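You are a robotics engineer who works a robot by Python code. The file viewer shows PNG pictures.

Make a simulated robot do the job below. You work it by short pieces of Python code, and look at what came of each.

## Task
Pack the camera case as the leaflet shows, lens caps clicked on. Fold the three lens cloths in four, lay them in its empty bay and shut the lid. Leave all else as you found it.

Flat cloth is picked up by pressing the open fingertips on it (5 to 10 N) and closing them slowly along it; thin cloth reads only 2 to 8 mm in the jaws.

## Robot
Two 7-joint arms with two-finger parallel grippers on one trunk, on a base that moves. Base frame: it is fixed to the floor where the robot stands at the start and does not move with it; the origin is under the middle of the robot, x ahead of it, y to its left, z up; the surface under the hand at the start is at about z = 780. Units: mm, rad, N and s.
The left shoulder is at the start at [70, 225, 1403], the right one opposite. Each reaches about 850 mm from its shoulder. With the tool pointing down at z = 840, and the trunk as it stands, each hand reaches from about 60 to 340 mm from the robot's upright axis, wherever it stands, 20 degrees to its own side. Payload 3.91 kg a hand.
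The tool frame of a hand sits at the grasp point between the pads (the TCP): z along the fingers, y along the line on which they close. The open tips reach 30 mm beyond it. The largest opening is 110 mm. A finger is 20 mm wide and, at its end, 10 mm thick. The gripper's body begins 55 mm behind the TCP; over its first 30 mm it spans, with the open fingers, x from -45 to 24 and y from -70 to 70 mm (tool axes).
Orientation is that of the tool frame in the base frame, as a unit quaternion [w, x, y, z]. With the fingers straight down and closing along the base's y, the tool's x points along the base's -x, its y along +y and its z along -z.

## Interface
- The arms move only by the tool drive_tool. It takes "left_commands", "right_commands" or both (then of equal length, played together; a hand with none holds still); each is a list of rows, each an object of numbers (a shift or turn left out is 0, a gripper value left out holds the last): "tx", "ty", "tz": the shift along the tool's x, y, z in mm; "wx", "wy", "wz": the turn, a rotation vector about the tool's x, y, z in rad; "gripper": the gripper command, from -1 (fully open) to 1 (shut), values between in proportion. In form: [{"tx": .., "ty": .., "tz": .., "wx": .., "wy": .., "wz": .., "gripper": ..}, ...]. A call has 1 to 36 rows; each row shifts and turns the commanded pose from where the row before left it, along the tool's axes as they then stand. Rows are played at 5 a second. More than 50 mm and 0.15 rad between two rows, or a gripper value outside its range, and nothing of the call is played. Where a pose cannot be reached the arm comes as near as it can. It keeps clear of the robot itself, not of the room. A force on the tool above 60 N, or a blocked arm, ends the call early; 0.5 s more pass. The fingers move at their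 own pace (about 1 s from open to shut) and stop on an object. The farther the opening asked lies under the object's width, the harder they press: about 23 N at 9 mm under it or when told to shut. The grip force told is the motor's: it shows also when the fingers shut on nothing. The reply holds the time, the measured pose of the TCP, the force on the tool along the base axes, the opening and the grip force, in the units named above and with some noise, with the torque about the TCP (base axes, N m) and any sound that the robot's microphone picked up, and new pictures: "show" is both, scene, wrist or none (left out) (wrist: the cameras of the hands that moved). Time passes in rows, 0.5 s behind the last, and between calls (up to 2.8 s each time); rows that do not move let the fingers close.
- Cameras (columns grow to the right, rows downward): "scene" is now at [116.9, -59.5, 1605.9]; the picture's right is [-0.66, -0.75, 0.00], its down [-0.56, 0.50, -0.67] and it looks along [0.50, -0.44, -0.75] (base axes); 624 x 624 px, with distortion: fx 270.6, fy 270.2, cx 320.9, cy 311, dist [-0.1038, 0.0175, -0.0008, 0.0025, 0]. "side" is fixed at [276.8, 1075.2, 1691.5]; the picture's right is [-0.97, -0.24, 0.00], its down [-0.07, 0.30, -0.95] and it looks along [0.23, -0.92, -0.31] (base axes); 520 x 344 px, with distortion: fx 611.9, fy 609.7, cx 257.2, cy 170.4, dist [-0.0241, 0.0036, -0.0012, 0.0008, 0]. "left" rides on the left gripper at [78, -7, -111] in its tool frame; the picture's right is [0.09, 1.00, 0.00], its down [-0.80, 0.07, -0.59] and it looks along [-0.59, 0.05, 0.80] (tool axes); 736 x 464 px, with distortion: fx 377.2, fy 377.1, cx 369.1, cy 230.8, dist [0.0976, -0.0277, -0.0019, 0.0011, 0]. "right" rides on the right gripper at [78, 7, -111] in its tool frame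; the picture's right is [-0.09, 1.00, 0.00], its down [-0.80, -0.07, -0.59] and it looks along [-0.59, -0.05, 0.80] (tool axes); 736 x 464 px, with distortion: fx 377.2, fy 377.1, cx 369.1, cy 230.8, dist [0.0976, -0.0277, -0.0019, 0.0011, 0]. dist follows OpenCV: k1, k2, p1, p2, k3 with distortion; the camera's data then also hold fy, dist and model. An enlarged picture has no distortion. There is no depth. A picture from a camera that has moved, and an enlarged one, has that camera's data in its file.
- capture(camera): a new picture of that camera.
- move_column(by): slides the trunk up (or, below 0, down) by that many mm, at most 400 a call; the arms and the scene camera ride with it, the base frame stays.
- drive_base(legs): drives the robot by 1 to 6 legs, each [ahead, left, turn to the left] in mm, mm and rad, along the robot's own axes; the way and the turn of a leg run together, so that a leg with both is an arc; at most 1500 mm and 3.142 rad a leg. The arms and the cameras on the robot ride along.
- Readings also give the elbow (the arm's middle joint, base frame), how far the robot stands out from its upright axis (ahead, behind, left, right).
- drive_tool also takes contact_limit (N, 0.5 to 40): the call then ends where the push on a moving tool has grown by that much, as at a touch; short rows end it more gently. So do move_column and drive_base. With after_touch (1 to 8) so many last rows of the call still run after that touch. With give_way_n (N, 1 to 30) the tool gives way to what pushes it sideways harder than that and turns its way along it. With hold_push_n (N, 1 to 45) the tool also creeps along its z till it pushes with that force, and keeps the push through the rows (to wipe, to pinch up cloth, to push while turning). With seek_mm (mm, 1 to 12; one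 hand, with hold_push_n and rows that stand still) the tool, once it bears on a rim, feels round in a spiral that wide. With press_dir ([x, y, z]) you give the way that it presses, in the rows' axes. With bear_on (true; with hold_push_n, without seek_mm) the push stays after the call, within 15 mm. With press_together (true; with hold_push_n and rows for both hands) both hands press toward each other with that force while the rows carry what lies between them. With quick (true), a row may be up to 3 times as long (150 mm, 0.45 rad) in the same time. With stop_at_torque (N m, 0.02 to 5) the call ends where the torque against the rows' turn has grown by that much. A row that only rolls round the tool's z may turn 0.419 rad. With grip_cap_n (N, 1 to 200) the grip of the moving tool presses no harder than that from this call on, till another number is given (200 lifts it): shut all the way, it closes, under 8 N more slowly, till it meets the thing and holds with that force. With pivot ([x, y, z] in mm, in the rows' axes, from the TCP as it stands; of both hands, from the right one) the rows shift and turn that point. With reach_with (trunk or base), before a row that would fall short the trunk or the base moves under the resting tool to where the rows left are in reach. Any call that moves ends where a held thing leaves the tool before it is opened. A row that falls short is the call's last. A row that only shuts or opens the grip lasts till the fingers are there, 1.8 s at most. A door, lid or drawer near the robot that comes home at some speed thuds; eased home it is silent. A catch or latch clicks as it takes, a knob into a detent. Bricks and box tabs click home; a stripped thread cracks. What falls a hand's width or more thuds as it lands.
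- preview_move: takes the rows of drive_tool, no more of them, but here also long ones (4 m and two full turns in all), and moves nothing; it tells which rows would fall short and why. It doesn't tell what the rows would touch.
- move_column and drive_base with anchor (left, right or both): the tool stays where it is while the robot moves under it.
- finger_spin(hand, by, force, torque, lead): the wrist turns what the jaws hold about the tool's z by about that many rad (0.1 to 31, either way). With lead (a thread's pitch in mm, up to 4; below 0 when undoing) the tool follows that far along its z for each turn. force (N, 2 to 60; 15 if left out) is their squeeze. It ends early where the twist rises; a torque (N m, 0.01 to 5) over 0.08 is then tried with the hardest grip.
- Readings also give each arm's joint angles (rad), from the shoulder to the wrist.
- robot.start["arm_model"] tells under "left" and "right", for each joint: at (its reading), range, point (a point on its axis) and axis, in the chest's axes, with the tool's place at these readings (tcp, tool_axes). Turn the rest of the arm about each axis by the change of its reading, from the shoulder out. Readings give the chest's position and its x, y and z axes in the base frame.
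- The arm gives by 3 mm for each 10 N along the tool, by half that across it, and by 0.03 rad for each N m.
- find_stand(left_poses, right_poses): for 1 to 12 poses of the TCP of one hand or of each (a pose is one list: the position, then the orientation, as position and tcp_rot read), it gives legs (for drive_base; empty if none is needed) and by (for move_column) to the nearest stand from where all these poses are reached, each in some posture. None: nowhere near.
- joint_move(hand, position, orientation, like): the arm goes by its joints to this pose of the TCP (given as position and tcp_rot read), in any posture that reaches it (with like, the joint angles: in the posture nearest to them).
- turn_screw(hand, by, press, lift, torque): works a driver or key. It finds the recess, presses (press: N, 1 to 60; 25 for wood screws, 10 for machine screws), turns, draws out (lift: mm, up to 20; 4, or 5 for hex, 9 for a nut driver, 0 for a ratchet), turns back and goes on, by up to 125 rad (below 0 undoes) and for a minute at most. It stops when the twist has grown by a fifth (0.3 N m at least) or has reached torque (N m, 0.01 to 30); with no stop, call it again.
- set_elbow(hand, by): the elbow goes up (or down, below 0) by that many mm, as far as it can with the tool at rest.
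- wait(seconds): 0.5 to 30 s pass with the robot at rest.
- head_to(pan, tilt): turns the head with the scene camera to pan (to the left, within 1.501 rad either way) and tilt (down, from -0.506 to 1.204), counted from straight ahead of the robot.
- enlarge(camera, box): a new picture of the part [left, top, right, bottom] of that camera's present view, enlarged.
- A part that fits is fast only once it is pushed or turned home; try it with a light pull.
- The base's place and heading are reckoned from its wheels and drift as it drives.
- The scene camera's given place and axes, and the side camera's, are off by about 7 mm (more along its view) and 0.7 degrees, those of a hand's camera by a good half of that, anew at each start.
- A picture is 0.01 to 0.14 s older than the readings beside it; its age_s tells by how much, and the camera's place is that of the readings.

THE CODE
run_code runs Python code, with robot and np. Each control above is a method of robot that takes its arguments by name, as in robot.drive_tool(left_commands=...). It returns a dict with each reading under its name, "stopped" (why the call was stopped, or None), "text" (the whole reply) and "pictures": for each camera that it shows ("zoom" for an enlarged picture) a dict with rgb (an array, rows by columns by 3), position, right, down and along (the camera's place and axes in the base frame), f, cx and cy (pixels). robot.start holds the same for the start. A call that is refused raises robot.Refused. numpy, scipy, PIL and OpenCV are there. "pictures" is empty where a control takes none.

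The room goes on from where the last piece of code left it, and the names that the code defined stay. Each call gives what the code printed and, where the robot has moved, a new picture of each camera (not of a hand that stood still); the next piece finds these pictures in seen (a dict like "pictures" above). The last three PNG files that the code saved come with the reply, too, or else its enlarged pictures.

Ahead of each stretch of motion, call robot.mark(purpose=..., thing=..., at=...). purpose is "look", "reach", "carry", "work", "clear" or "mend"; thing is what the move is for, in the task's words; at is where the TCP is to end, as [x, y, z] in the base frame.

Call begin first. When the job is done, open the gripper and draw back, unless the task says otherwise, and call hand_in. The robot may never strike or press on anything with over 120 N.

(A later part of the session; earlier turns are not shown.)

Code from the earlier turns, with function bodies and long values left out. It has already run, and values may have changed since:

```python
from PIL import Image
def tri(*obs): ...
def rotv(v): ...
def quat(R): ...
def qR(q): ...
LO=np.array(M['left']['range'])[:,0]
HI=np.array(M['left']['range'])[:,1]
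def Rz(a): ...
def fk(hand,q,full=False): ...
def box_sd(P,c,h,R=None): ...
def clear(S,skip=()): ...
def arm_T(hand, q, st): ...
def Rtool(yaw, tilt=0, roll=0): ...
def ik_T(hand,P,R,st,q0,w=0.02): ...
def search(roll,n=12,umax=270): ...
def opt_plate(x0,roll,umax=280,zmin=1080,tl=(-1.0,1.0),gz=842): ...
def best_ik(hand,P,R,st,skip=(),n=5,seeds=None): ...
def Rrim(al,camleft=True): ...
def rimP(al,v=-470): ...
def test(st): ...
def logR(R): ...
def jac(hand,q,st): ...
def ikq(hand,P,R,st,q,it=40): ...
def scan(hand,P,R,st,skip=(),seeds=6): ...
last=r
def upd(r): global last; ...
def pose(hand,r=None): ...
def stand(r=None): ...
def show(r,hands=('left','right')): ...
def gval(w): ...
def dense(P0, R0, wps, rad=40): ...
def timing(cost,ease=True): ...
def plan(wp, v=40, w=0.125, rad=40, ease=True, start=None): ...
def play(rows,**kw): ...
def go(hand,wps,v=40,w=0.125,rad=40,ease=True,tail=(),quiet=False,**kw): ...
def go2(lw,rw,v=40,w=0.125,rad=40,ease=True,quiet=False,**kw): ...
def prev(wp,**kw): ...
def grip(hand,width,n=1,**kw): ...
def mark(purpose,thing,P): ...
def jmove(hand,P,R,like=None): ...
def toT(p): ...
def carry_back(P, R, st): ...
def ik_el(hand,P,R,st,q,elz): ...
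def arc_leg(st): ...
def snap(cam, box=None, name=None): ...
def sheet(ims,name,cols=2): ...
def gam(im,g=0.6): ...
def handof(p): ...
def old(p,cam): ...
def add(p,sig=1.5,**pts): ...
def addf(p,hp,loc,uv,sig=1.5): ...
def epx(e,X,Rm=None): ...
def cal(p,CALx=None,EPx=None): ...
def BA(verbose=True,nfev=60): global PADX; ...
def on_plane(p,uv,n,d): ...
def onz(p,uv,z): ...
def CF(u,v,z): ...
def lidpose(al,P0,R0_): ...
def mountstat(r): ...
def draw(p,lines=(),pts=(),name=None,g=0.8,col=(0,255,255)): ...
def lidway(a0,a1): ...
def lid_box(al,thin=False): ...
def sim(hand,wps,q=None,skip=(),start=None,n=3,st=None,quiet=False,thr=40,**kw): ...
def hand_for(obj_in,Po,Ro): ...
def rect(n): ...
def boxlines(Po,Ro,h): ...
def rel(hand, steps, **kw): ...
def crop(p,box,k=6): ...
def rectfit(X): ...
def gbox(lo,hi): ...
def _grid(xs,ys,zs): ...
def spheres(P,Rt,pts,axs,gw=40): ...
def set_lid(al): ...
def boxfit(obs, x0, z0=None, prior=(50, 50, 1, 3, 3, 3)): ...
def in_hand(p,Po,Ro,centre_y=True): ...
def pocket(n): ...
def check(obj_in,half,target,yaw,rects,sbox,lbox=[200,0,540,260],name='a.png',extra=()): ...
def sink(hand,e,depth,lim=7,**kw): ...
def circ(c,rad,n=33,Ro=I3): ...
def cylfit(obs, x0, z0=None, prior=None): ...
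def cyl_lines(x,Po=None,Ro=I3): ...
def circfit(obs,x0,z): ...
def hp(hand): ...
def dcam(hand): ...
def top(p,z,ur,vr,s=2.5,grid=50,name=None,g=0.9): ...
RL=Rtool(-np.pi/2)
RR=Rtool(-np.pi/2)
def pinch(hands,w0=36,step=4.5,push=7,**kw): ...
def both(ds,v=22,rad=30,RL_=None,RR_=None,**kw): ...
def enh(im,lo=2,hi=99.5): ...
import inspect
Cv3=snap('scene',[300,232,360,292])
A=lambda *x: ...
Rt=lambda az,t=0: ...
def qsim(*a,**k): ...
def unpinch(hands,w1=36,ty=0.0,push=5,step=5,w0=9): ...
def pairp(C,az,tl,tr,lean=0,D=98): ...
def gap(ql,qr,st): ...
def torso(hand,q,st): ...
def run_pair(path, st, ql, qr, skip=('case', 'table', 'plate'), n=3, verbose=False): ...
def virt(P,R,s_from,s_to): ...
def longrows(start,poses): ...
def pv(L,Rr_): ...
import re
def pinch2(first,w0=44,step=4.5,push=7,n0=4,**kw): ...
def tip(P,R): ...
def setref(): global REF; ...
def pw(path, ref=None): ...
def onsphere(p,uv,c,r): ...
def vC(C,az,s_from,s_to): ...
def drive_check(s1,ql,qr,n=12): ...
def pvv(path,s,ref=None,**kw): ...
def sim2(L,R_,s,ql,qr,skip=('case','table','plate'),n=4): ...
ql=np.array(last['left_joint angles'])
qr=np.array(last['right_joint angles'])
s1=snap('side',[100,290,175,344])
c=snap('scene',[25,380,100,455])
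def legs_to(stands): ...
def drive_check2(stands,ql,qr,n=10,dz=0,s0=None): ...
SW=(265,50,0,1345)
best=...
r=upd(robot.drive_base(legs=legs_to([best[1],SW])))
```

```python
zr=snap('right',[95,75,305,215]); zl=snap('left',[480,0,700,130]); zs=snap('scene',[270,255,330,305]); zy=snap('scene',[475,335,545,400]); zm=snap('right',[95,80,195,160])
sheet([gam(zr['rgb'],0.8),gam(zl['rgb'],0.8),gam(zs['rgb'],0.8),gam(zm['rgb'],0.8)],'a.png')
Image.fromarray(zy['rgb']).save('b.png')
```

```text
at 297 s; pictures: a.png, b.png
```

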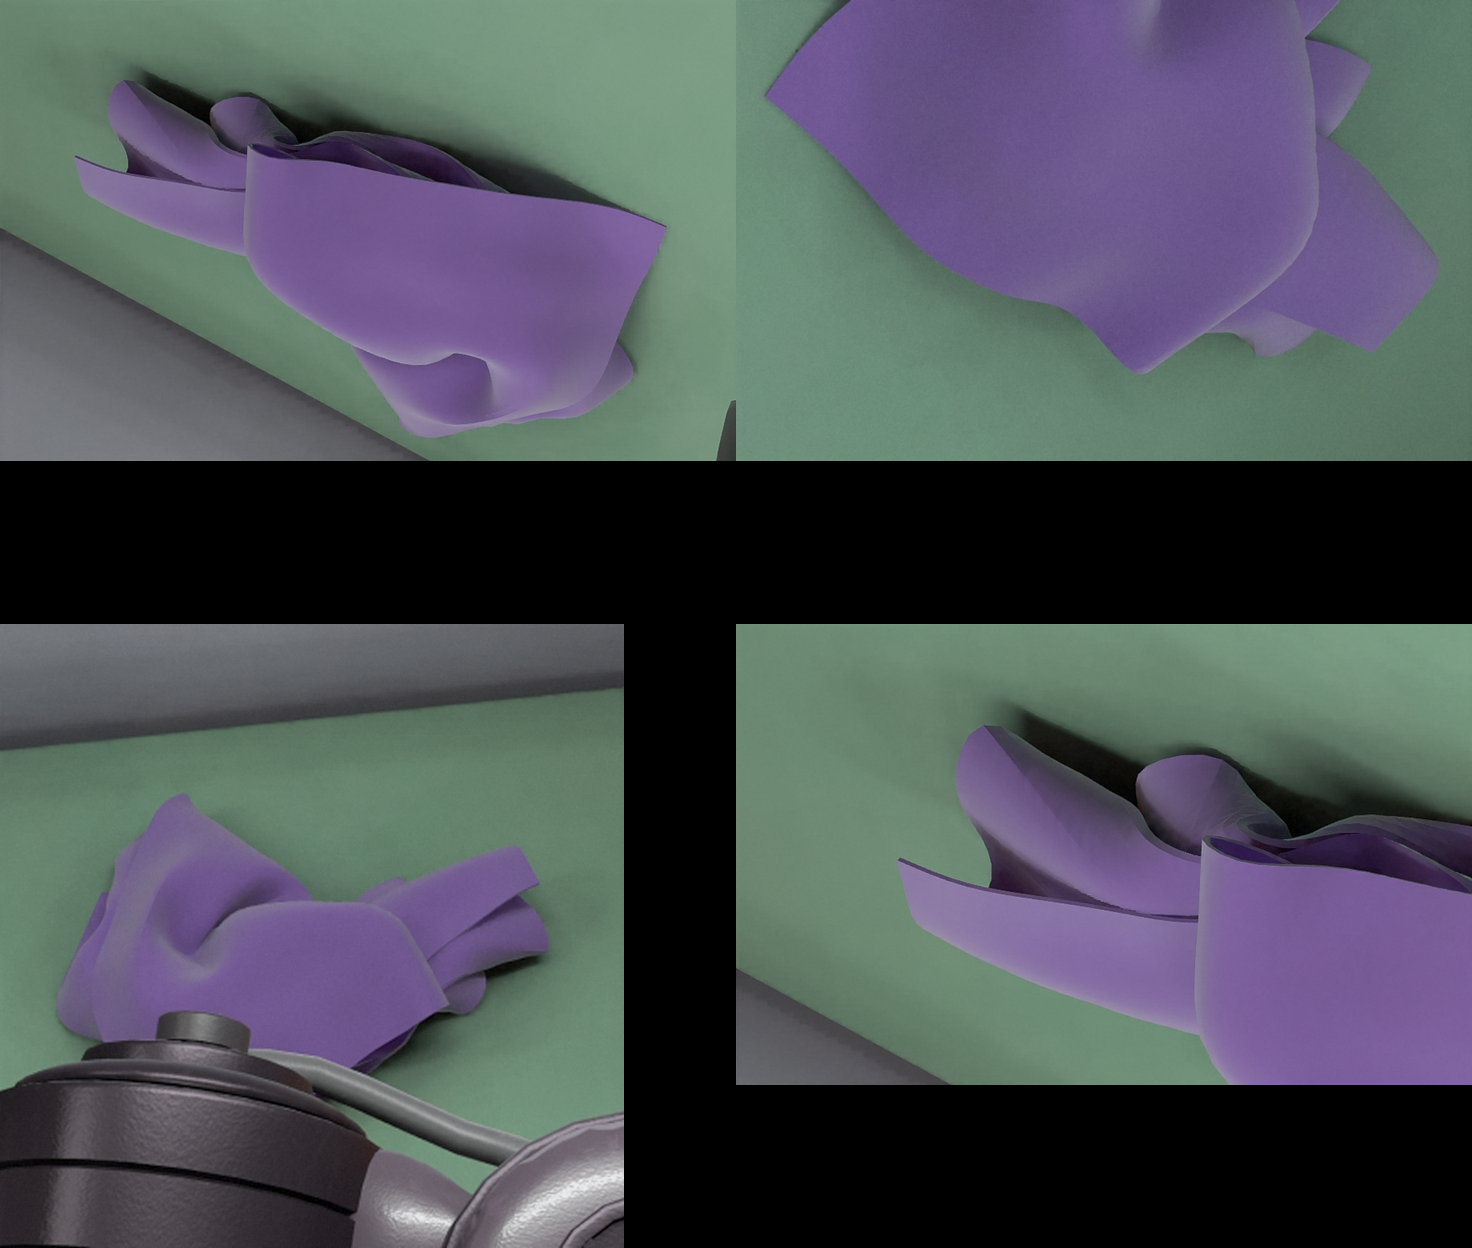

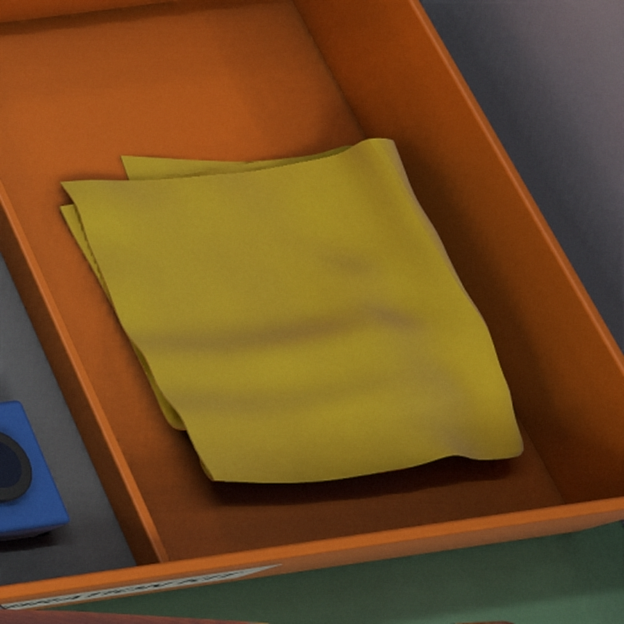

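```python
o=lambda x,y:(x-736,y-624)
print('M',tri((cal(zm),o(899,859)),(cal(zl),(1374-736,351)),(cal(zs),(539,884-624))))
print('M2 (fold)',tri((cal(zm),o(915,922)),(cal(zl),(1438-736,266)),(cal(zs),(520,846-624))))
print('K',tri((cal(zr),(666,227)),(cal(zl),(765-736,96))))
print('fold',tri((cal(zm),o(1205,842)),(cal(zl),(1142-736,373)),(cal(zs),(447,1004-624))))
print('lower lobe',tri((cal(zm),o(988,726)),(cal(zl),(1266-736,356)),(cal(zs),(547,950-624))))
print('edge pt',tri((cal(zm),o(1030,893)),(cal(zl),(1290-736,321))), tri((cal(zm),o(1100,908)),(cal(zl),(1260-736,310))))
for uv in [(213,480),(180,428),(62,181),(61,206),(122,156),(385,139),(522,452)]: print(uv,onz(zy,uv,788),onz(zy,uv,803))
```

```text
M (array([942.4,  -9.1, 807.6]), [0.6, 0.3, 0.8])
M2 (fold) (array([962.8,  -5. , 802. ]), [0.8, 0.9, 0.6])
K (array([861.2, 121.5, 779. ]), [0.4, 0.4])
fold (array([897.8,  25.2, 807.2]), [0.7, 1.5, 1.8])
lower lobe (array([930.7, -10.2, 787. ]), [1.3, 0.9, 0.7])
edge pt (array([930.2,   9. , 805.8]), [2.5, 2.5]) (array([924.5,  17.7, 806. ]), [2.0, 2.0])
(213, 480) [ 502.9 -463.4  788. ] [ 500.8 -453.   803. ]
(180, 428) [ 521.9 -459.8  788. ] [ 519.4 -449.5  803. ]
(62, 181) [ 617.6 -456.3  788. ] [ 613.2 -446.1  803. ]
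(61, 206) [ 607.9 -451.8  788. ] [ 603.7 -441.6  803. ]
(122, 156) [ 624.8 -483.8  788. ] [ 620.2 -472.9  803. ]
(385, 139) [ 619.9 -588.7  788. ] [ 615.5 -575.8  803. ]
(522, 452) [ 499.8 -578.7  788. ] [ 497.7 -566.   803. ]
at 297 s; pictures: none, as the robot has not moved
```

```python
st=stand(); ql=np.array(last['left_joint angles']); qr=np.array(last['right_joint angles'])
K=A(861,121.5,782); M=A(941,-9,810)
bK=A(np.cos(-0.4),np.sin(-0.4),0); RK=Rt(-0.4,0)
PK=K+bK*19; PK[2]=815
azM,tM=0.62,0.8; RM=Rt(azM,tM); eM=A(-0.53,0.85,0); nM=A(0.85,0.53,0)
TM=M+eM*11+nM*12+A(0,0,-3); PM=TM-30*RM[:,2]
lw=[(PK+A(-30,15,70),RK,30),(PK+A(0,0,25),RK)]
rw=[(A(760,-30,930),Rt(0.9,0.5),26),(PM-45*RM[:,2],RM)]
print(pv([x[:2] for x in lw]+[(PK,RK)],[x[:2] for x in rw]+[(PM,RM)]))
print(sim2(lw+[(PK,RK)],rw+[(PM,RM)],st,ql,qr,skip=('table','plate')))
def hang(C,D=222,ti=0.45,t=0,az=0):
    # both hands hold an edge along v; ti: fingers lean inward, t: fingers lean forward
    C=np.array(C,float); Z=Rz(az); F=rotv([0,-t,0])
    Rl=Z@F@rotv([-ti,0,0])@RL; Rr=Z@F@rotv([ti,0,0])@RR
    return (C+Z@A(0,D/2,0)-30*Rl[:,2],Rl),(C-Z@A(0,D/2,0)-30*Rr[:,2],Rr)
print(hang((600,57,1030))[0][1][:,2],hang((600,57,1030))[1][1][:,2])
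for dz in (0,50,95):
  for ti in (0.25,0.5):
    s=(st[0],st[1],st[2],st[3]+dz); H=[hang((780,57,1030),ti=ti,t=0.3),hang((560,57,1030),ti=ti),hang((690,57,895),ti=ti),hang((570,57,785),ti=ti)]
    t=pv([x[:2] for x in lw]+[(PK,RK)]+[virt(*h[0],s,st) for h in H],[x[:2] for x in rw]+[(PM,RM)]+[virt(*h[1],s,st) for h in H])
    print(dz,ti,t[:200])
```

```text
every row is in reach
Traceback (most recent call last):
  File "code143", line 11, in <module>
    print(sim2(lw+[(PK,RK)],rw+[(PM,RM)],st,ql,qr,skip=('table','plate')))
          ~~~~^^^^^^^^^^^^^^^^^^^^^^^^^^^^^^^^^^^^^^^^^^^^^^^^^^^^^^^^^^^
  File "code129", line 7, in sim2
    p0,r0=arm_T(h,q,s)[:2]
          ~~~~~^^^^^^^
  File "code10", line 47, in arm_T
    P,Rt,pts,axs=fk(hand,q,True); Rb=Rz(st[2]); c=np.array([st[0],st[1],st[3]])+Rb@np.array([3,-3,0.])
                 ~~^^^^^^^^^^^^^
  File "code10", line 12, in fk
    m=M[hand]; R=I3; t=np.zeros(3); pts=np.empty((7,3)); axs=np.empty((7,3))
      ~^^^^^^
IndexError: only integers, slices (`:`), ellipsis (`...`), numpy.newaxis (`None`) and integer or boolean arrays are valid indices
at 297 s; pictures: scene, side
```

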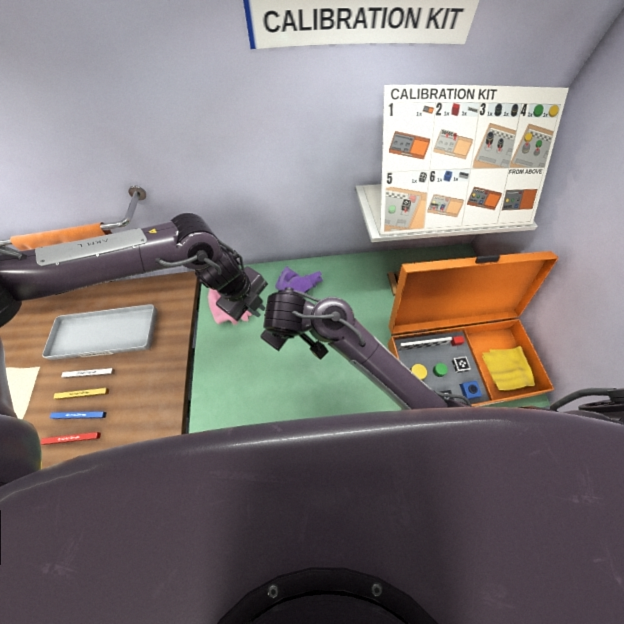

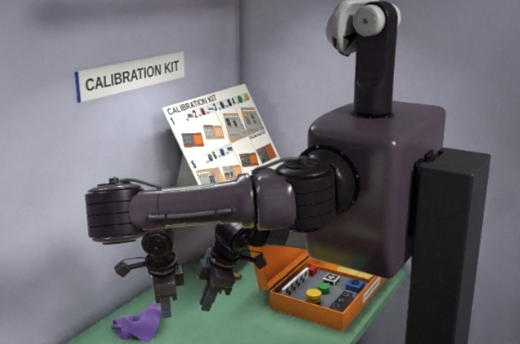

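```python
import linecache
src=''.join(linecache.getlines(fk.__code__.co_filename)); print(src[:900])
names=set()
for n,f in list(globals().items()):
    if inspect.isfunction(f) and f.__globals__ is globals(): names|={x for x in f.__code__.co_names if x in globals() and not callable(globals()[x])}
print(sorted(names))
```

```text
    d=P-np.array(c,floa
['AL0', 'CAL', 'EP', 'EPOCH', 'FO', 'GP', 'HG', 'HI', 'HINGE', 'I3', 'Image', 'LEVEL', 'LO', 'M', 'MOUNT', 'OB', 'OBS', 'P', 'PADX', 'PT', 'Pg0', 'R', 'REF', 'RT', 'Rc_', 'Rg0', 'TH', 'ZT', '_AX', '_K2', '_KK', '_PT', 'contextlib', 'cv2', 'io', 'last', 'np', 'r_', 're', 'rng', 'robot']
at 297 s; pictures: none, as the robot has not moved
```

```python
Mc=A(941,-9,810); M=robot.start['arm_model']
print(arm_T('left',ql,st)[0].round(1),pose('left')[0].round(1))
print(sim2(lw+[(PK,RK)],rw+[(PM,RM)],st,ql,qr,skip=('table','plate')))
def hang(C,D=222,ti=0.45,t=0,az=0):
    # both hands hold an edge along v; ti: fingers lean inward, t: fingers lean forward
    C=np.array(C,float); Z=Rz(az); F=rotv([0,-t,0])
    Rl=Z@F@rotv([-ti,0,0])@RL; Rr=Z@F@rotv([ti,0,0])@RR
    return (C+Z@A(0,D/2,0)-30*Rl[:,2],Rl),(C-Z@A(0,D/2,0)-30*Rr[:,2],Rr)
print(hang((600,57,1030))[0][1][:,2],hang((600,57,1030))[1][1][:,2])
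for dz in (0,50,95):
  for ti in (0.25,0.5):
    s=(st[0],st[1],st[2],st[3]+dz); H=[hang((780,57,1030),ti=ti,t=0.3),hang((560,57,1030),ti=ti),hang((690,57,895),ti=ti),hang((570,57,785),ti=ti)]
    t=pv([x[:2] for x in lw]+[(PK,RK)]+[virt(*h[0],s,st) for h in H],[x[:2] for x in rw]+[(PM,RM)]+[virt(*h[1],s,st) for h in H])
    print(dz,ti,t[:200])
```

```text
[743.8 175.6 962.4] [750.9 180.  957.8]
{'jm': 0.0, 'err': 154, 'lelv': 186, 'lq4': 0.18, 'relv': -162, 'rlidL': 17, 'rlidT': 18, 'rlid': 17, 'rq4': 0.8}
[ 0.         -0.43496553 -0.9004471 ] [ 0.          0.43496553 -0.9004471 ]
0 0.25 right hand would fall short: row 4, 5, 6, 7 (row 4: the arm would meet the robot's body; short by 137.0 mm and 0.349 rad; another posture of the arm reaches the last pose; with reach_with the robot lo
0 0.5 right hand would fall short: row 4, 5, 6, 7 (row 4: the arm would meet the robot's body; short by 141.0 mm and 0.367 rad; another posture of the arm reaches the last pose; with reach_with the robot lo
50 0.25 right hand would fall short: row 4, 5, 6, 7 (row 4: the arm would meet the robot's body; short by 95.0 mm and 0.279 rad; another posture of the arm reaches the last pose; with reach_with the robot loo
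50 0.5 right hand would fall short: row 4, 5, 6, 7 (row 4: the arm would meet the robot's body; short by 122.0 mm and 0.367 rad; another posture of the arm reaches the last pose; with reach_with the robot lo
95 0.25 right hand would fall short: row 4, 5, 6 (row 4: the arm would meet the robot's body; short by 64.0 mm and 0.209 rad; another posture of the arm reaches the last pose; with reach_with the robot looks 
95 0.5 right hand would fall short: row 4, 5, 6 (row 4: the arm would meet the robot's body; short by 93.0 mm and 0.332 rad; another posture of the arm reaches the last pose; with reach_with the robot looks
at 297 s; pictures: scene, side
```

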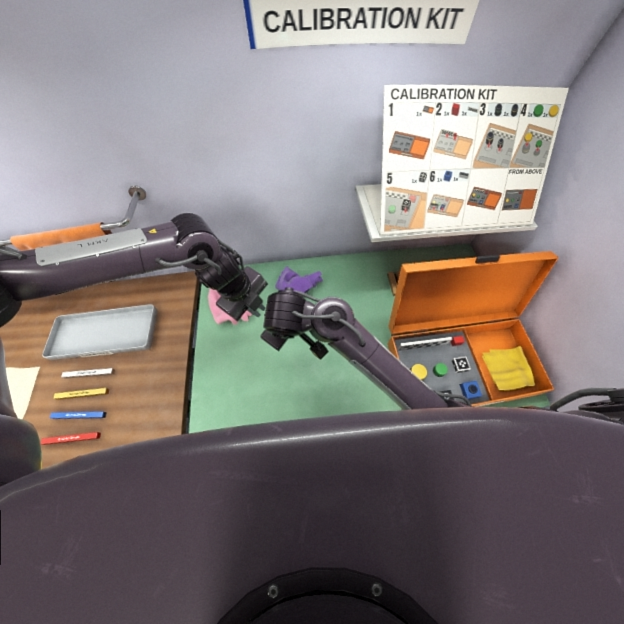

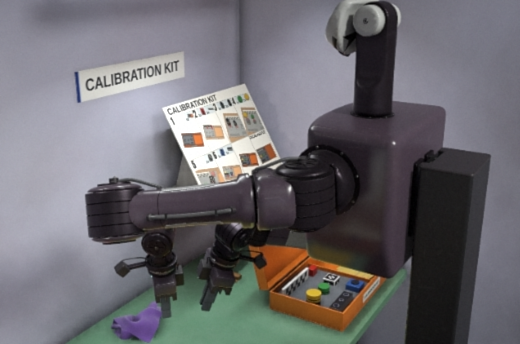

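```python
def selfmotion(hand,P,R,st,q0,step=0.12,n=40):
    q,e=ikq(hand,P,R,st,q0,80)
    if e>1: return []
    out=[]
    for sg in (1,-1):
        qq=q.copy(); pr=None; L=[]
        for j in range(n):
            nn=np.linalg.svd(jac(hand,qq,st)[2])[2][-1]; nn=nn*sg if pr is None else nn*np.sign(nn@pr); pr=nn
            q2,e=ikq(hand,P,R,st,np.clip(qq+step*nn,LO,HI),10)
            if e>1 or np.abs(q2-qq).max()<0.03: break
            qq=q2; L.append(qq)
        out=L[::-1]+[q] if sg==1 else out+L
    return out
s2=(st[0],st[1],st[2],1295)
for azM,tM in [(0.62,0.8),(0.4,0.7)]:
    RM=Rt(azM,tM); PM=TM-30*RM[:,2]; print(azM,tM)
    for seed in ([1.3,0.3,-1.6,1.2,-0.5,0.3,2.5],qr):
        for q in selfmotion('right',PM,RM,s2,seed)[::3]:
            a_=arm_T('right',q,s2); cl=clear(spheres(*a_),('table',)); k=min(cl,key=cl.get)
            print('  ',q.round(2),a_[2][3].round(),k,round(cl[k]),'jm',round(np.minimum(q-LO,HI-q).min(),2))
        print()
```

```text
0.62 0.8
   [ 1.09  0.41 -1.76  1.04 -0.21 -0.13  3.  ] [ 585. -271. 1162.] lidL -7 jm 0.0
   [ 0.97  0.42 -1.53  1.03 -0.29 -0.16  2.82] [ 570. -273. 1138.] lidL -10 jm 0.19
   [ 0.85  0.4  -1.27  1.02 -0.36 -0.22  2.62] [ 552. -269. 1113.] lidL -12 jm 0.39
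   [ 0.73  0.36 -1.02  1.01 -0.43 -0.29  2.41] [ 535. -258. 1089.] lidL -13 jm 0.59
   [ 0.62  0.29 -0.78  1.   -0.47 -0.36  2.2 ] [ 518. -241. 1068.] lidL -11 jm 0.69
   [ 0.53  0.2  -0.54  1.   -0.49 -0.45  1.98] [ 502. -218. 1050.] lidL -7 jm 0.6
   [ 0.47  0.09 -0.32  1.   -0.49 -0.55  1.74] [ 488. -189. 1037.] lid 0 jm 0.49
   [ 0.42 -0.04 -0.11  1.   -0.46 -0.64  1.5 ] [ 477. -156. 1031.] lid 9 jm 0.37
   [ 0.4  -0.16  0.09  1.01 -0.4  -0.72  1.25] [ 470. -122. 1031.] lidL 18 jm 0.24
   [ 0.4  -0.29  0.27  1.03 -0.31 -0.78  0.99] [ 468.  -88. 1038.] lidL 29 jm 0.11

   [ 1.07  0.41 -1.73  1.04 -0.22 -0.13  2.98] [ 583. -271. 1159.] lidL -8 jm 0.02
   [ 0.95  0.42 -1.48  1.03 -0.3  -0.17  2.78] [ 566. -273. 1134.] lidL -11 jm 0.22
   [ 0.82  0.4  -1.23  1.02 -0.38 -0.23  2.58] [ 549. -268. 1109.] lidL -12 jm 0.42
   [ 0.71  0.35 -0.98  1.01 -0.44 -0.3   2.37] [ 532. -256. 1085.] lidL -13 jm 0.63
   [ 0.6   0.27 -0.73  1.   -0.48 -0.38  2.16] [ 515. -237. 1064.] lidL -11 jm 0.67
   [ 0.52  0.18 -0.5   1.   -0.5  -0.47  1.93] [ 499. -213. 1047.] lidL -5 jm 0.58
   [ 0.46  0.06 -0.28  1.   -0.49 -0.56  1.7 ] [ 486. -183. 1036.] lid 1 jm 0.47
   [ 0.41 -0.06 -0.07  1.01 -0.45 -0.65  1.45] [ 475. -150. 1030.] lid 11 jm 0.34
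   [ 0.4  -0.19  0.12  1.02 -0.39 -0.73  1.2 ] [ 469. -116. 1032.] lidL 20 jm 0.21
   [ 0.41 -0.31  0.3   1.03 -0.29 -0.79  0.94] [ 468.  -83. 1040.] lidL 31 jm 0.09

0.4 0.7
   [ 0.98  0.36 -1.48  1.04 -0.4  -0.41  3.  ] [ 576. -256. 1138.] lidL 8 jm 0.0
   [ 0.85  0.35 -1.24  1.04 -0.41 -0.48  2.79] [ 557. -253. 1111.] lidL 11 jm 0.22
   [ 0.72  0.3  -1.    1.04 -0.41 -0.55  2.56] [ 538. -242. 1085.] lidL 16 jm 0.44
   [ 0.61  0.23 -0.78  1.04 -0.38 -0.62  2.33] [ 518. -225. 1063.] lidL 21 jm 0.63
   [ 0.52  0.14 -0.57  1.05 -0.33 -0.69  2.08] [ 499. -200. 1045.] lidL 30 jm 0.54
   [ 0.45  0.03 -0.38  1.06 -0.26 -0.74  1.82] [ 483. -171. 1034.] lidL 43 jm 0.43
   [ 0.4  -0.09 -0.2   1.07 -0.16 -0.78  1.55] [ 471. -138. 1029.] shelf 54 jm 0.31
   [ 0.38 -0.22 -0.04  1.07 -0.05 -0.8   1.28] [ 463. -104. 1031.] shelf 56 jm 0.19
   [ 0.38 -0.34  0.13  1.07  0.06 -0.8   1.01] [ 461.  -71. 1040.] shelf 59 jm 0.06

   [ 0.98  0.36 -1.48  1.04 -0.4  -0.41  3.  ] [ 576. -256. 1138.] lidT 8 jm 0.0
   [ 0.87  0.35 -1.28  1.04 -0.41 -0.46  2.82] [ 561. -254. 1115.] lidL 10 jm 0.18
   [ 0.75  0.31 -1.04  1.04 -0.41 -0.54  2.6 ] [ 541. -244. 1090.] lidL 15 jm 0.4
   [ 0.63  0.25 -0.81  1.04 -0.39 -0.61  2.37] [ 521. -228. 1067.] lidL 20 jm 0.64
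   [ 0.53  0.16 -0.6   1.05 -0.34 -0.68  2.12] [ 502. -205. 1048.] lidL 28 jm 0.56
   [ 0.46  0.05 -0.41  1.06 -0.27 -0.73  1.86] [ 485. -176. 1035.] lidL 40 jm 0.45
   [ 0.41 -0.07 -0.23  1.07 -0.18 -0.77  1.59] [ 472. -144. 1029.] shelf 53 jm 0.33
   [ 0.38 -0.19 -0.07  1.07 -0.07 -0.8   1.32] [ 464. -110. 1030.] shelf 56 jm 0.21
   [ 0.38 -0.32  0.1   1.07  0.04 -0.8   1.05] [ 461.  -77. 1038.] shelf 58 jm 0.08
at 297 s; pictures: none, as the robot has not moved
```

```python
Ro=lambda az,t=0: Rtool(az,t,-np.pi/2)
RRo=Ro(0)
def hang(C,D=222,ti=0.35,t=0,az=0):
    C=np.array(C,float); Z=Rz(az); F=rotv([0,-t,0])
    Rl=Z@F@rotv([-ti,0,0])@RL; Rr=Z@F@rotv([ti,0,0])@RRo
    return (C+Z@A(0,D/2,0)-30*Rl[:,2],Rl),(C-Z@A(0,D/2,0)-30*Rr[:,2],Rr)
H=[hang((830,100,900),D=170,t=0.4,ti=0.2),hang((760,115,1040),t=0.3),hang((620,115,1035)),hang((750,115,895)),hang((632,115,785))]
for azM,tM in [(0.62,0.8),(0.45,0.75)]:
    RM=Ro(azM,tM); PM=TM-30*RM[:,2]; print(azM,tM)
    for q in selfmotion('right',PM,RM,s2,[1.3,0.3,-1.9,1.0,-0.2,0.,0.])[::3]:
        a_=arm_T('right',q,s2); cl=clear(spheres(*a_),('table',)); k=min(cl,key=cl.get)
        if a_[2][3][2]>1150: print('  ',q.round(2),a_[2][3].round(),k,round(cl[k]),'jm',round(np.minimum(q-LO,HI-q).min(),2),sim2([],[h[1] for h in H],s2,ql,q,skip=('table','plate')))
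```

```text
0.62 0.8
   [ 1.43  0.19 -2.57  1.04  0.12 -0.1   0.56] [ 627. -215. 1237.] lidT 6 jm 0.0 {'jm': 0.06, 'err': 0, 'lq4': 1.75, 'relv': -357, 'rshelf': 29, 'rlid': 27, 'rlidL': 27, 'rlidT': 30, 'rq4': 1.82}
   [ 1.35  0.28 -2.35  1.05  0.03 -0.09  0.36] [ 618. -237. 1220.] lidT 1 jm 0.21 {'jm': 0.24, 'err': 0, 'lq4': 1.75, 'relv': -372, 'rshelf': 29, 'rlid': 25, 'rlidL': 25, 'rlidT': 25, 'rq4': 1.81}
   [ 1.25  0.35 -2.11  1.05 -0.07 -0.09  0.15] [ 606. -256. 1197.] lidL -3 jm 0.46 {'jm': 0.22, 'err': 0, 'lq4': 1.75, 'relv': -376, 'rshelf': 29, 'rlid': 19, 'rlidL': 16, 'rlidT': 16, 'rq4': 1.79}
   [ 1.14  0.4  -1.86  1.04 -0.17 -0.11 -0.06] [ 591. -268. 1172.] lidL -6 jm 0.71 {'jm': 0.03, 'err': 0, 'lq4': 1.75, 'relv': -369, 'rshelf': 29, 'rlid': 13, 'rlidL': 8, 'rlidT': 8, 'rq4': 1.77}
0.45 0.75
   [ 1.45  0.15 -2.54  1.08 -0.05 -0.21  0.72] [ 631. -201. 1246.] shelf 24 jm 0.03 {'jm': 0.09, 'err': 0, 'lq4': 1.75, 'relv': -357, 'rlid': 27, 'rlidL': 27, 'rq4': 1.82}
   [ 1.37  0.25 -2.3   1.08 -0.13 -0.22  0.5 ] [ 622. -228. 1224.] shelf 23 jm 0.26 {'jm': 0.24, 'err': 0, 'lq4': 1.75, 'relv': -373, 'rlid': 27, 'rlidL': 27, 'rq4': 1.81}
   [ 1.26  0.32 -2.06  1.07 -0.2  -0.25  0.28] [ 609. -247. 1198.] lidL 14 jm 0.5 {'jm': 0.2, 'err': 0, 'lq4': 1.75, 'relv': -375, 'rlid': 27, 'rlidL': 27, 'rq4': 1.79}
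   [ 1.13  0.37 -1.81  1.07 -0.26 -0.29  0.07] [ 594. -260. 1171.] lidL 7 jm 0.75 {'jm': 0.0, 'err': 0, 'lq4': 1.75, 'relv': -367, 'rlidL': 25, 'rlidT': 25, 'rlid': 27, 'rq4': 1.77}
at 297 s; pictures: none, as the robot has not moved
```

```python
def hang(C,D=222,til=0.35,tir=0.1,t=0,az=0):
    C=np.array(C,float); Z=Rz(az); F=rotv([0,-t,0])
    Rl=Z@F@rotv([-til,0,0])@RL; Rr=Z@F@rotv([tir,0,0])@RRo
    return (C+Z@A(0,D/2,0)-30*Rl[:,2],Rl),(C-Z@A(0,D/2,0)-30*Rr[:,2],Rr)
H=[hang((830,100,900),D=170,t=0.4,til=0.2),hang((760,115,1040),t=0.3),hang((620,115,1035)),hang((750,115,895)),hang((632,115,785))]
for cz in (1295,1345):
  s2=(st[0],st[1],st[2],cz)
  for azM,tM in [(0.3,0.8)]:
    RM=Ro(azM,tM); PM=TM-30*RM[:,2]; print(cz,azM,tM)
    for q in selfmotion('right',PM,RM,s2,[1.3,0.3,-1.9,1.0,-0.2,0.,0.])[::3]:
        a_=arm_T('right',q,s2); cl=clear(spheres(*a_),('table',)); k=min(cl,key=cl.get)
        if a_[2][3][2]>1150: print('  ',q.round(2),a_[2][3].round(),k,round(cl[k]),'jm',round(np.minimum(q-LO,HI-q).min(),2),sim2([],[h[1] for h in H],s2,ql,q,skip=('table','plate')))
  for RKx in (RK,rotv(bK*0.3)@RK,rotv(-bK*0.3)@RK):
    q,e=ikq('left',PK,RKx,s2,ql,80); print('left',RKx[:,2].round(2),e,q.round(2))
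```

```text
1295 0.3 0.8
   [ 1.46  0.1  -2.56  1.11 -0.11 -0.37  0.9 ] [ 632. -186. 1246.] shelf 46 jm 0.0 {'jm': 0.08, 'err': 0, 'lq4': 1.75, 'relv': -293, 'rq4': 1.77}
   [ 1.37  0.21 -2.34  1.11 -0.15 -0.39  0.66] [ 624. -216. 1224.] lidT 36 jm 0.23 {'jm': 0.14, 'err': 0, 'lq4': 1.75, 'relv': -309, 'rq4': 1.74}
   [ 1.26  0.29 -2.1   1.11 -0.18 -0.42  0.43] [ 611. -239. 1197.] lidT 25 jm 0.46 {'jm': 0.0, 'err': 0, 'lq4': 1.75, 'relv': -311, 'rq4': 1.72}
   [ 1.13  0.35 -1.86  1.1  -0.2  -0.45  0.2 ] [ 595. -254. 1169.] lidL 19 jm 0.7 {'jm': 0.0, 'err': 0, 'lq4': 1.75, 'relv': -311, 'rq4': 1.72}
left [ 0.  0. -1.] 16.49160607691121 [ 1.25 -0.27 -2.57  0.27 -0.84  0.73  0.61]
left [ 0.12  0.27 -0.96] 133.55700960957924 [ 1.27 -0.4  -2.57  0.3  -0.86  0.76  0.85]
left [-0.12 -0.27 -0.96] 1.0233579137924806 [ 1.22 -0.17 -2.57  0.23 -0.6   0.98  0.65]
1345 0.3 0.8
   [ 1.29  0.04 -2.57  0.89 -0.05 -0.32  0.86] [ 620. -171. 1247.] shelf 49 jm 0.0 {'jm': 0.07, 'err': 0, 'lq4': 1.75, 'relv': -288, 'rq4': 1.62}
   [ 1.23  0.12 -2.36  0.89 -0.07 -0.33  0.65] [ 613. -192. 1232.] lidT 47 jm 0.2 {'jm': 0.19, 'err': 0, 'lq4': 1.75, 'relv': -305, 'rq4': 1.6}
   [ 1.14  0.2  -2.12  0.89 -0.09 -0.35  0.4 ] [ 601. -211. 1212.] lidL 38 jm 0.44 {'jm': 0.0, 'err': 0, 'lq4': 1.75, 'relv': -310, 'rq4': 1.57}
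   [ 1.03  0.25 -1.88  0.89 -0.11 -0.37  0.16] [ 587. -224. 1189.] lidT 33 jm 0.65 {'jm': 0.0, 'err': 0, 'lq4': 1.75, 'relv': -310, 'rq4': 1.57}
   [ 0.92  0.27 -1.64  0.89 -0.11 -0.39 -0.07] [ 569. -231. 1167.] lidL 34 jm 0.67 {'jm': 0.0, 'err': 0, 'lq4': 1.75, 'relv': -310, 'rq4': 1.57}
left [ 0.  0. -1.] 156.3607780464979 [ 1.16 -0.28 -2.57  0.18 -0.33  0.96  1.12]
left [ 0.12  0.27 -0.96] 243.3979903862102 [ 1.23 -0.4  -2.57  0.25 -0.5   0.96  1.21]
left [-0.12 -0.27 -0.96] 107.68228032594651 [ 1.13 -0.2  -2.57  0.11 -0.06  1.08  1.16]
at 297 s; pictures: none, as the robot has not moved
```

```python
for SG in [(335,70,0,1345),(335,100,-0.1,1345),(340,70,0,1310)]:
  for azM,tM in [(0.35,0.8)]:
    RM=Ro(azM,tM); PM=TM-30*RM[:,2]; print(SG,azM,tM)
    for q in selfmotion('right',PM,RM,SG,[1.3,0.3,-1.9,1.0,-0.2,0.,0.])[::3]:
        a_=arm_T('right',q,SG); cl=clear(spheres(*a_),('table',)); k=min(cl,key=cl.get)
        if a_[2][3][2]>1190: print('  ',q.round(2),a_[2][3].round(),k,round(cl[k]),'jm',round(np.minimum(q-LO,HI-q).min(),2),sim2([],[h[1] for h in H[:2]],SG,ql,q,skip=('table','plate')))
    q,e=ikq('left',PK,RK,SG,ql,80); print('left',e,q.round(2))
```

```text
(335, 70, 0, 1345) 0.35 0.8
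   [ 1.36  0.2  -2.56  1.24  0.04 -0.51  0.72] [ 691. -203. 1268.] shelf 27 jm 0.01 {'jm': 0.1, 'err': 0, 'lq4': 1.75, 'relv': -293, 'rq4': 2.15}
   [ 1.25  0.32 -2.34  1.24  0.03 -0.5   0.48] [ 676. -235. 1244.] lidT 20 jm 0.22 {'jm': 0.14, 'err': 0, 'lq4': 1.75, 'relv': -309, 'rq4': 2.13}
   [ 1.13  0.41 -2.11  1.24  0.01 -0.5   0.26] [ 656. -258. 1217.] lidT 6 jm 0.46 {'jm': 0.0, 'err': 0, 'lq4': 1.75, 'relv': -311, 'rq4': 2.11}
left 0.00802286646758518 [ 1.18 -0.06 -1.99  0.6  -1.03  0.07  0.37]
(335, 100, -0.1, 1345) 0.35 0.8
   [ 1.34  0.14 -2.57  1.17  0.07 -0.42  0.68] [ 665. -191. 1263.] shelf 33 jm 0.0 {'jm': 0.08, 'err': 0, 'lq4': 1.75, 'relv': -283, 'rq4': 2.12}
   [ 1.25  0.25 -2.35  1.17  0.03 -0.42  0.45] [ 649. -219. 1241.] lidT 27 jm 0.22 {'jm': 0.23, 'err': 0, 'lq4': 1.75, 'relv': -303, 'rq4': 2.09}
   [ 1.13  0.34 -2.12  1.17 -0.   -0.41  0.22] [ 629. -240. 1215.] lidT 17 jm 0.45 {'jm': 0.02, 'err': 0, 'lq4': 1.75, 'relv': -307, 'rq4': 2.07}
left 0.10441918753195996 [ 1.19  0.04 -1.95  0.73 -1.03  0.02  0.47]
(340, 70, 0, 1310) 0.35 0.8
   [ 1.46  0.25 -2.54  1.39  0.   -0.54  0.72] [ 700. -218. 1263.] shelf 24 jm 0.02 {'jm': 0.12, 'err': 0, 'lq4': 1.75, 'relv': -297, 'rq4': 2.2}
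   [ 1.34  0.38 -2.33  1.39 -0.03 -0.55  0.49] [ 684. -252. 1235.] lidT 13 jm 0.24 {'jm': 0.09, 'err': 0, 'lq4': 1.75, 'relv': -310, 'rq4': 2.17}
   [ 1.21  0.47 -2.1   1.39 -0.05 -0.55  0.27] [ 663. -276. 1204.] lidL -4 jm 0.47 {'jm': 0.0, 'err': 0, 'lq4': 1.75, 'relv': -311, 'rlidL': 25, 'rlidT': 25, 'rq4': 2.16}
left 0.013861627438026936 [ 1.26  0.04 -1.94  0.82 -1.09  0.02  0.45]
at 297 s; pictures: none, as the robot has not moved
```

```python
def hang(C,D=222,til=0.3,tir=0.15,t=0,az=0):
    C=np.array(C,float); Z=Rz(az); F=rotv([0,-t,0])
    Rl=Z@F@rotv([-til,0,0])@RL; Rr=Z@F@rotv([tir,0,0])@RR
    return (C+Z@A(0,D/2,0)-30*Rl[:,2],Rl),(C-Z@A(0,D/2,0)-30*Rr[:,2],Rr)
def short(t): return re.sub(r'; another.*?reach\)|; with reach_with.*?reach\)|hand would fall short|\(1 is at the shoulder\)','',t)[:200].replace('\n',' ')
RM=Rt(0.4,0.8); PM=TM-30*RM[:,2]
Lg=[(PK+A(-30,15,70),RK),(PK,RK)]; Rg=[(A(760,-10,930),Rt(0.8,0.5)),(PM,RM)]
for cz in (1290,1345):
  for ahead in (380,450,520):
    for t in (0.6,0.9):
        s=(st[0],st[1],st[2],cz); u0=st[0]+ahead; v0=st[1]+20
        H=[hang((820,v0,900),D=170,t=0.6),hang((780,v0,1035),t=t),hang((u0,v0,1035),t=t),hang((u0+130,v0,895),t=t*0.6),hang((u0+12,v0,785))]
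        tx=pv([virt(*x,s,st) for x in Lg+[h[0] for h in H]],[virt(*x,s,st) for x in Rg+[h[1] for h in H]])
        print(cz,ahead,t,short(tx))
```

```text
1290 380 0.6 left : row 5 (row 5: joint 4 at its end ; short by 38.0 mm and 0.0 rad right : row 1, 2, 3, 4, 5 (row 1: the arm would meet the robot's body; short by 47.0 mm and 0.559 rad
1290 380 0.9 left : row 5, 6, 7 (row 5: joint 4 at its end ; short by 74.0 mm and 0.0 rad right : row 1, 2, 3, 4, 5 (row 1: the arm would meet the robot's body; short by 47.0 mm and 0.559 rad
1290 450 0.6 right : row 1, 2, 3, 4, 6 (row 1: the arm would meet the robot's body; short by 47.0 mm and 0.559 rad
1290 450 0.9 left : row 5 (row 5: joint 4 at its end ; short by 4.0 mm and 0.0 rad right : row 1, 2, 3, 4, 5, 6, 7 (row 1: the arm would meet the robot's body; short by 47.0 mm and 0.559 rad
1290 520 0.6 right : row 1, 2, 3, 4, 6 (row 1: the arm would meet the robot's body; short by 47.0 mm and 0.559 rad
1290 520 0.9 right : row 1, 2, 3, 4, 5, 6, 7 (row 1: the arm would meet the robot's body; short by 47.0 mm and 0.559 rad
1345 380 0.6 every row is in reach
1345 380 0.9 left : row 5 (row 5: joint 4 at its end ; short by 31.0 mm and 0.0 rad right : row 5 (row 5: the arm would meet the robot's body; short by 63.0 mm and 0.0 rad
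1345 450 0.6 every row is in reach
1345 450 0.9 every row is in reach
1345 520 0.6 every row is in reach
1345 520 0.9 every row is in reach
at 297 s; pictures: scene, side
```

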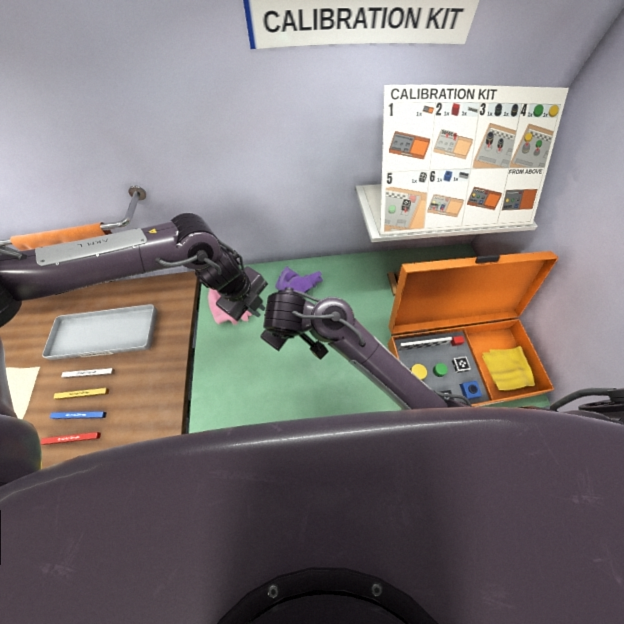

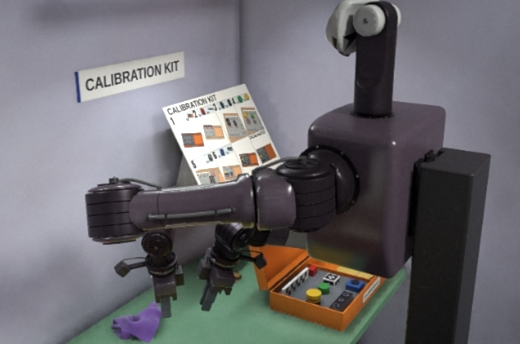

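```python
lw=[(PK+A(-50,30,95),Rt(-0.55,0.05),30),(PK+A(0,0,28),RK)]
rw=[(A(770,0,925),Rt(0.9,0.5),26),(PM-42*RM[:,2],RM)]
prev({'left':lw,'right':rw},v=35)
prev({'left':lw+[(PK-A(0,0,5),RK)],'right':rw+[(PM,RM)]},v=35)
print(sim2([],rw+[(PM,RM)],st,ql,qr,skip=('table','plate')))
mark('reach','purple lens cloth',PK)
r=go2(lw,rw,v=35)
a=snap('left'); b=snap('right')
za=snap('left',[270,80,520,260]); zb=snap('right',[270,70,490,240])
sheet([gam(za['rgb'],0.8),gam(zb['rgb'],0.8)],'a.png')
```

```text
19 rows: every row is in reach
20 rows: every row is in reach
{'jm': 0.01, 'err': 0, 'lq4': 1.75, 'relv': -161, 'rq4': 0.89}
t=304.8 stop=None
 left: P=[880.4 111.1 842.1] z=[-0.003 -0.003 -1.   ] y=[ 0.922 -0.388 -0.002] F=[-1.3 -0.3  0.4] w=29.7 gf=0.1 q=[ 1.07 -0.18 -0.59  0.05 -0.77 -0.92 -0.85] el=[ 605.  215. 1219.]
 right: P=[899.  -15.2 857.5] z=[ 0.662  0.276 -0.697] y=[0.642 0.272 0.717] F=[ 0.4 -0.5  1. ] w=25.5 gf=0.0 q=[ 0.22 -0.03 -0.21  1.22 -0.18 -0.64  1.55] el=[ 425. -154. 1057.]
 stand=[ 266.57   56.51   -0.   1344.3 ] left joints allow a turn about the tool's z of: [2.094, -3.84] right joints allow a turn about the tool's z of: [0.349, -6.283]
at 305 s; pictures: scene, right, left, side, a.png
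```

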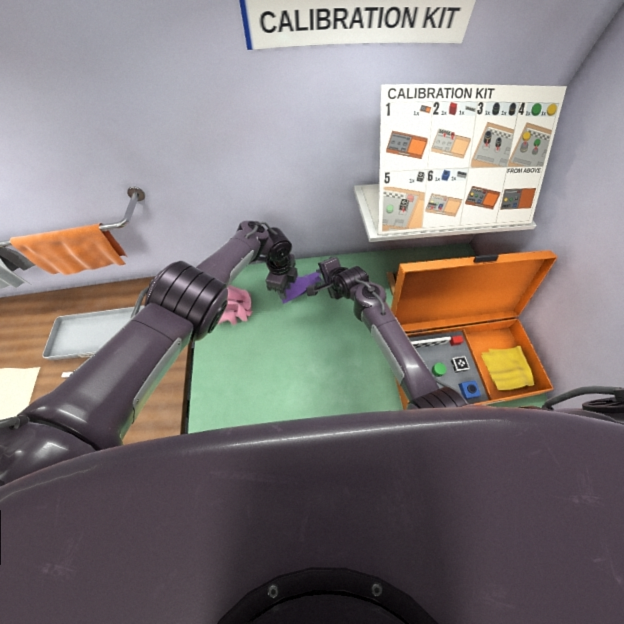

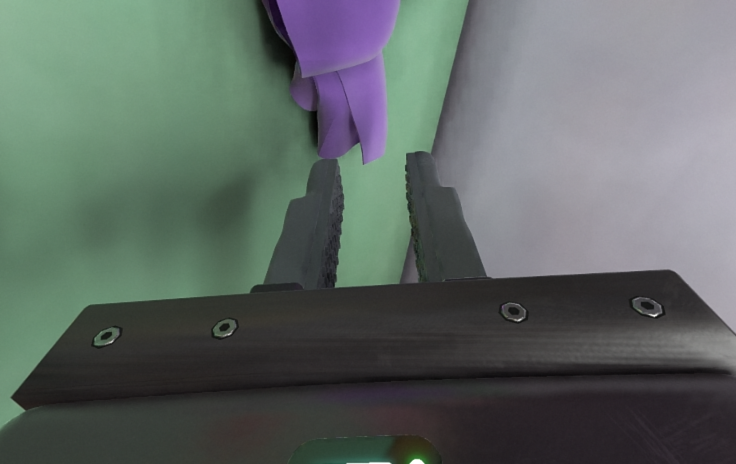

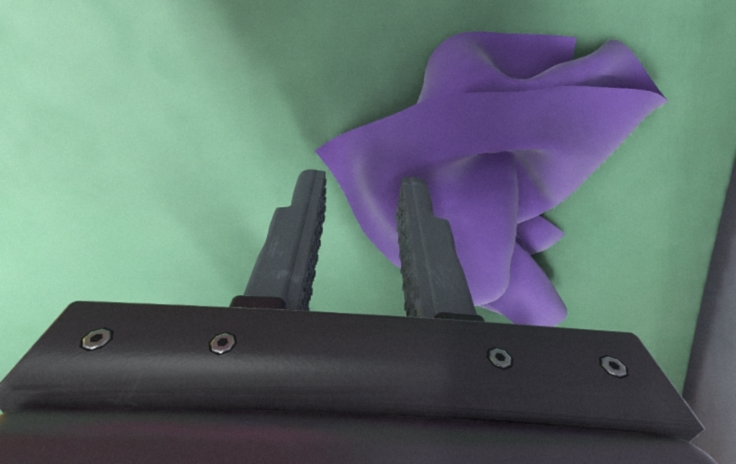

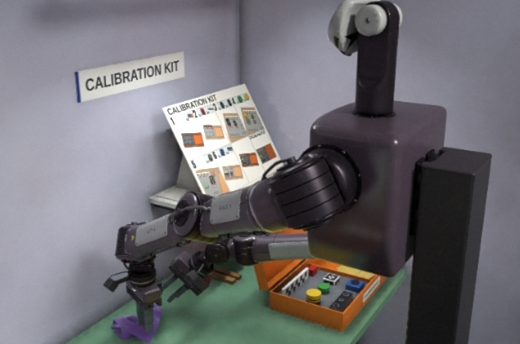

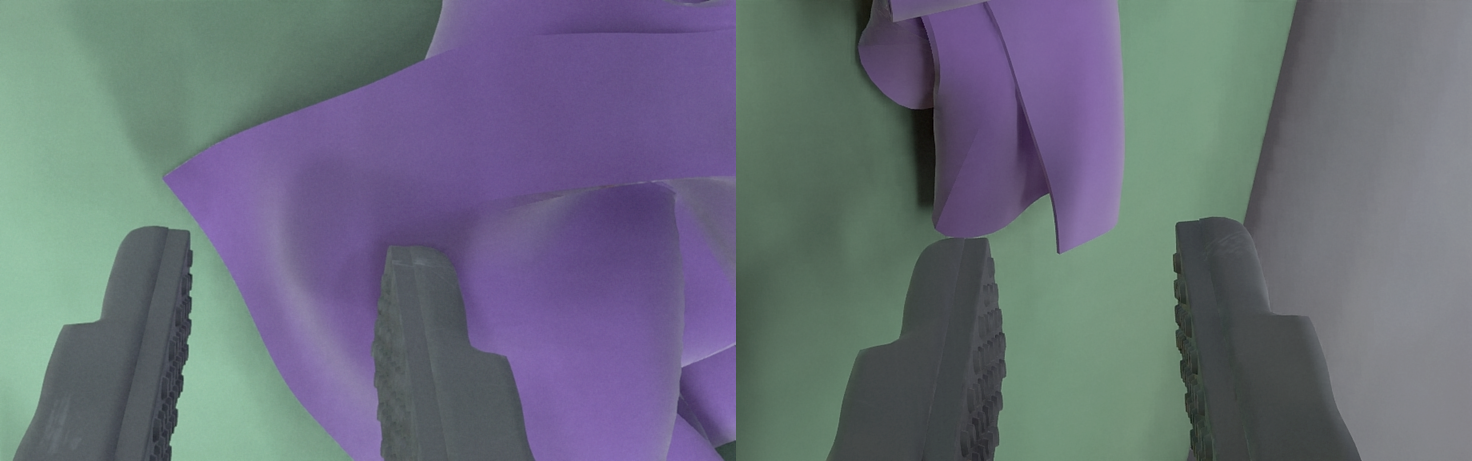

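```python
mark('reach','purple lens cloth',PK)
r=upd(robot.move_column(by=-60,anchor='both')); show(r)
za=snap('left',[270,80,520,260]); zb=snap('right',[270,70,490,240]); zs2=snap('scene',[270,255,330,305])
sheet([gam(za['rgb'],0.8),gam(zb['rgb'],0.8),gam(zs2['rgb'],0.8),top(za,782,(830,930),(60,170),s=5,grid=10)],'a.png')
```

```text
t=306.5 stop=None
 left: P=[881.1 111.1 843.5] z=[-0.001 -0.001 -1.   ] y=[ 0.922 -0.388 -0.001] F=[-3.4 -0.6  0. ] w=29.7 gf=0.1 q=[ 1.17 -0.12 -0.96  0.21 -1.23 -0.69 -0.31] el=[ 617.  228. 1180.]
 right: P=[898.2 -15.3 857.4] z=[ 0.662  0.276 -0.697] y=[0.641 0.273 0.717] F=[ 0.7 -1.2  0.3] w=25.5 gf=0.1 q=[ 0.21 -0.03 -0.21  1.41 -0.21 -0.81  1.6 ] el=[ 420. -156.  995.]
 stand=[ 266.57   56.51   -0.   1283.9 ]
at 306 s; pictures: scene, side, a.png
```

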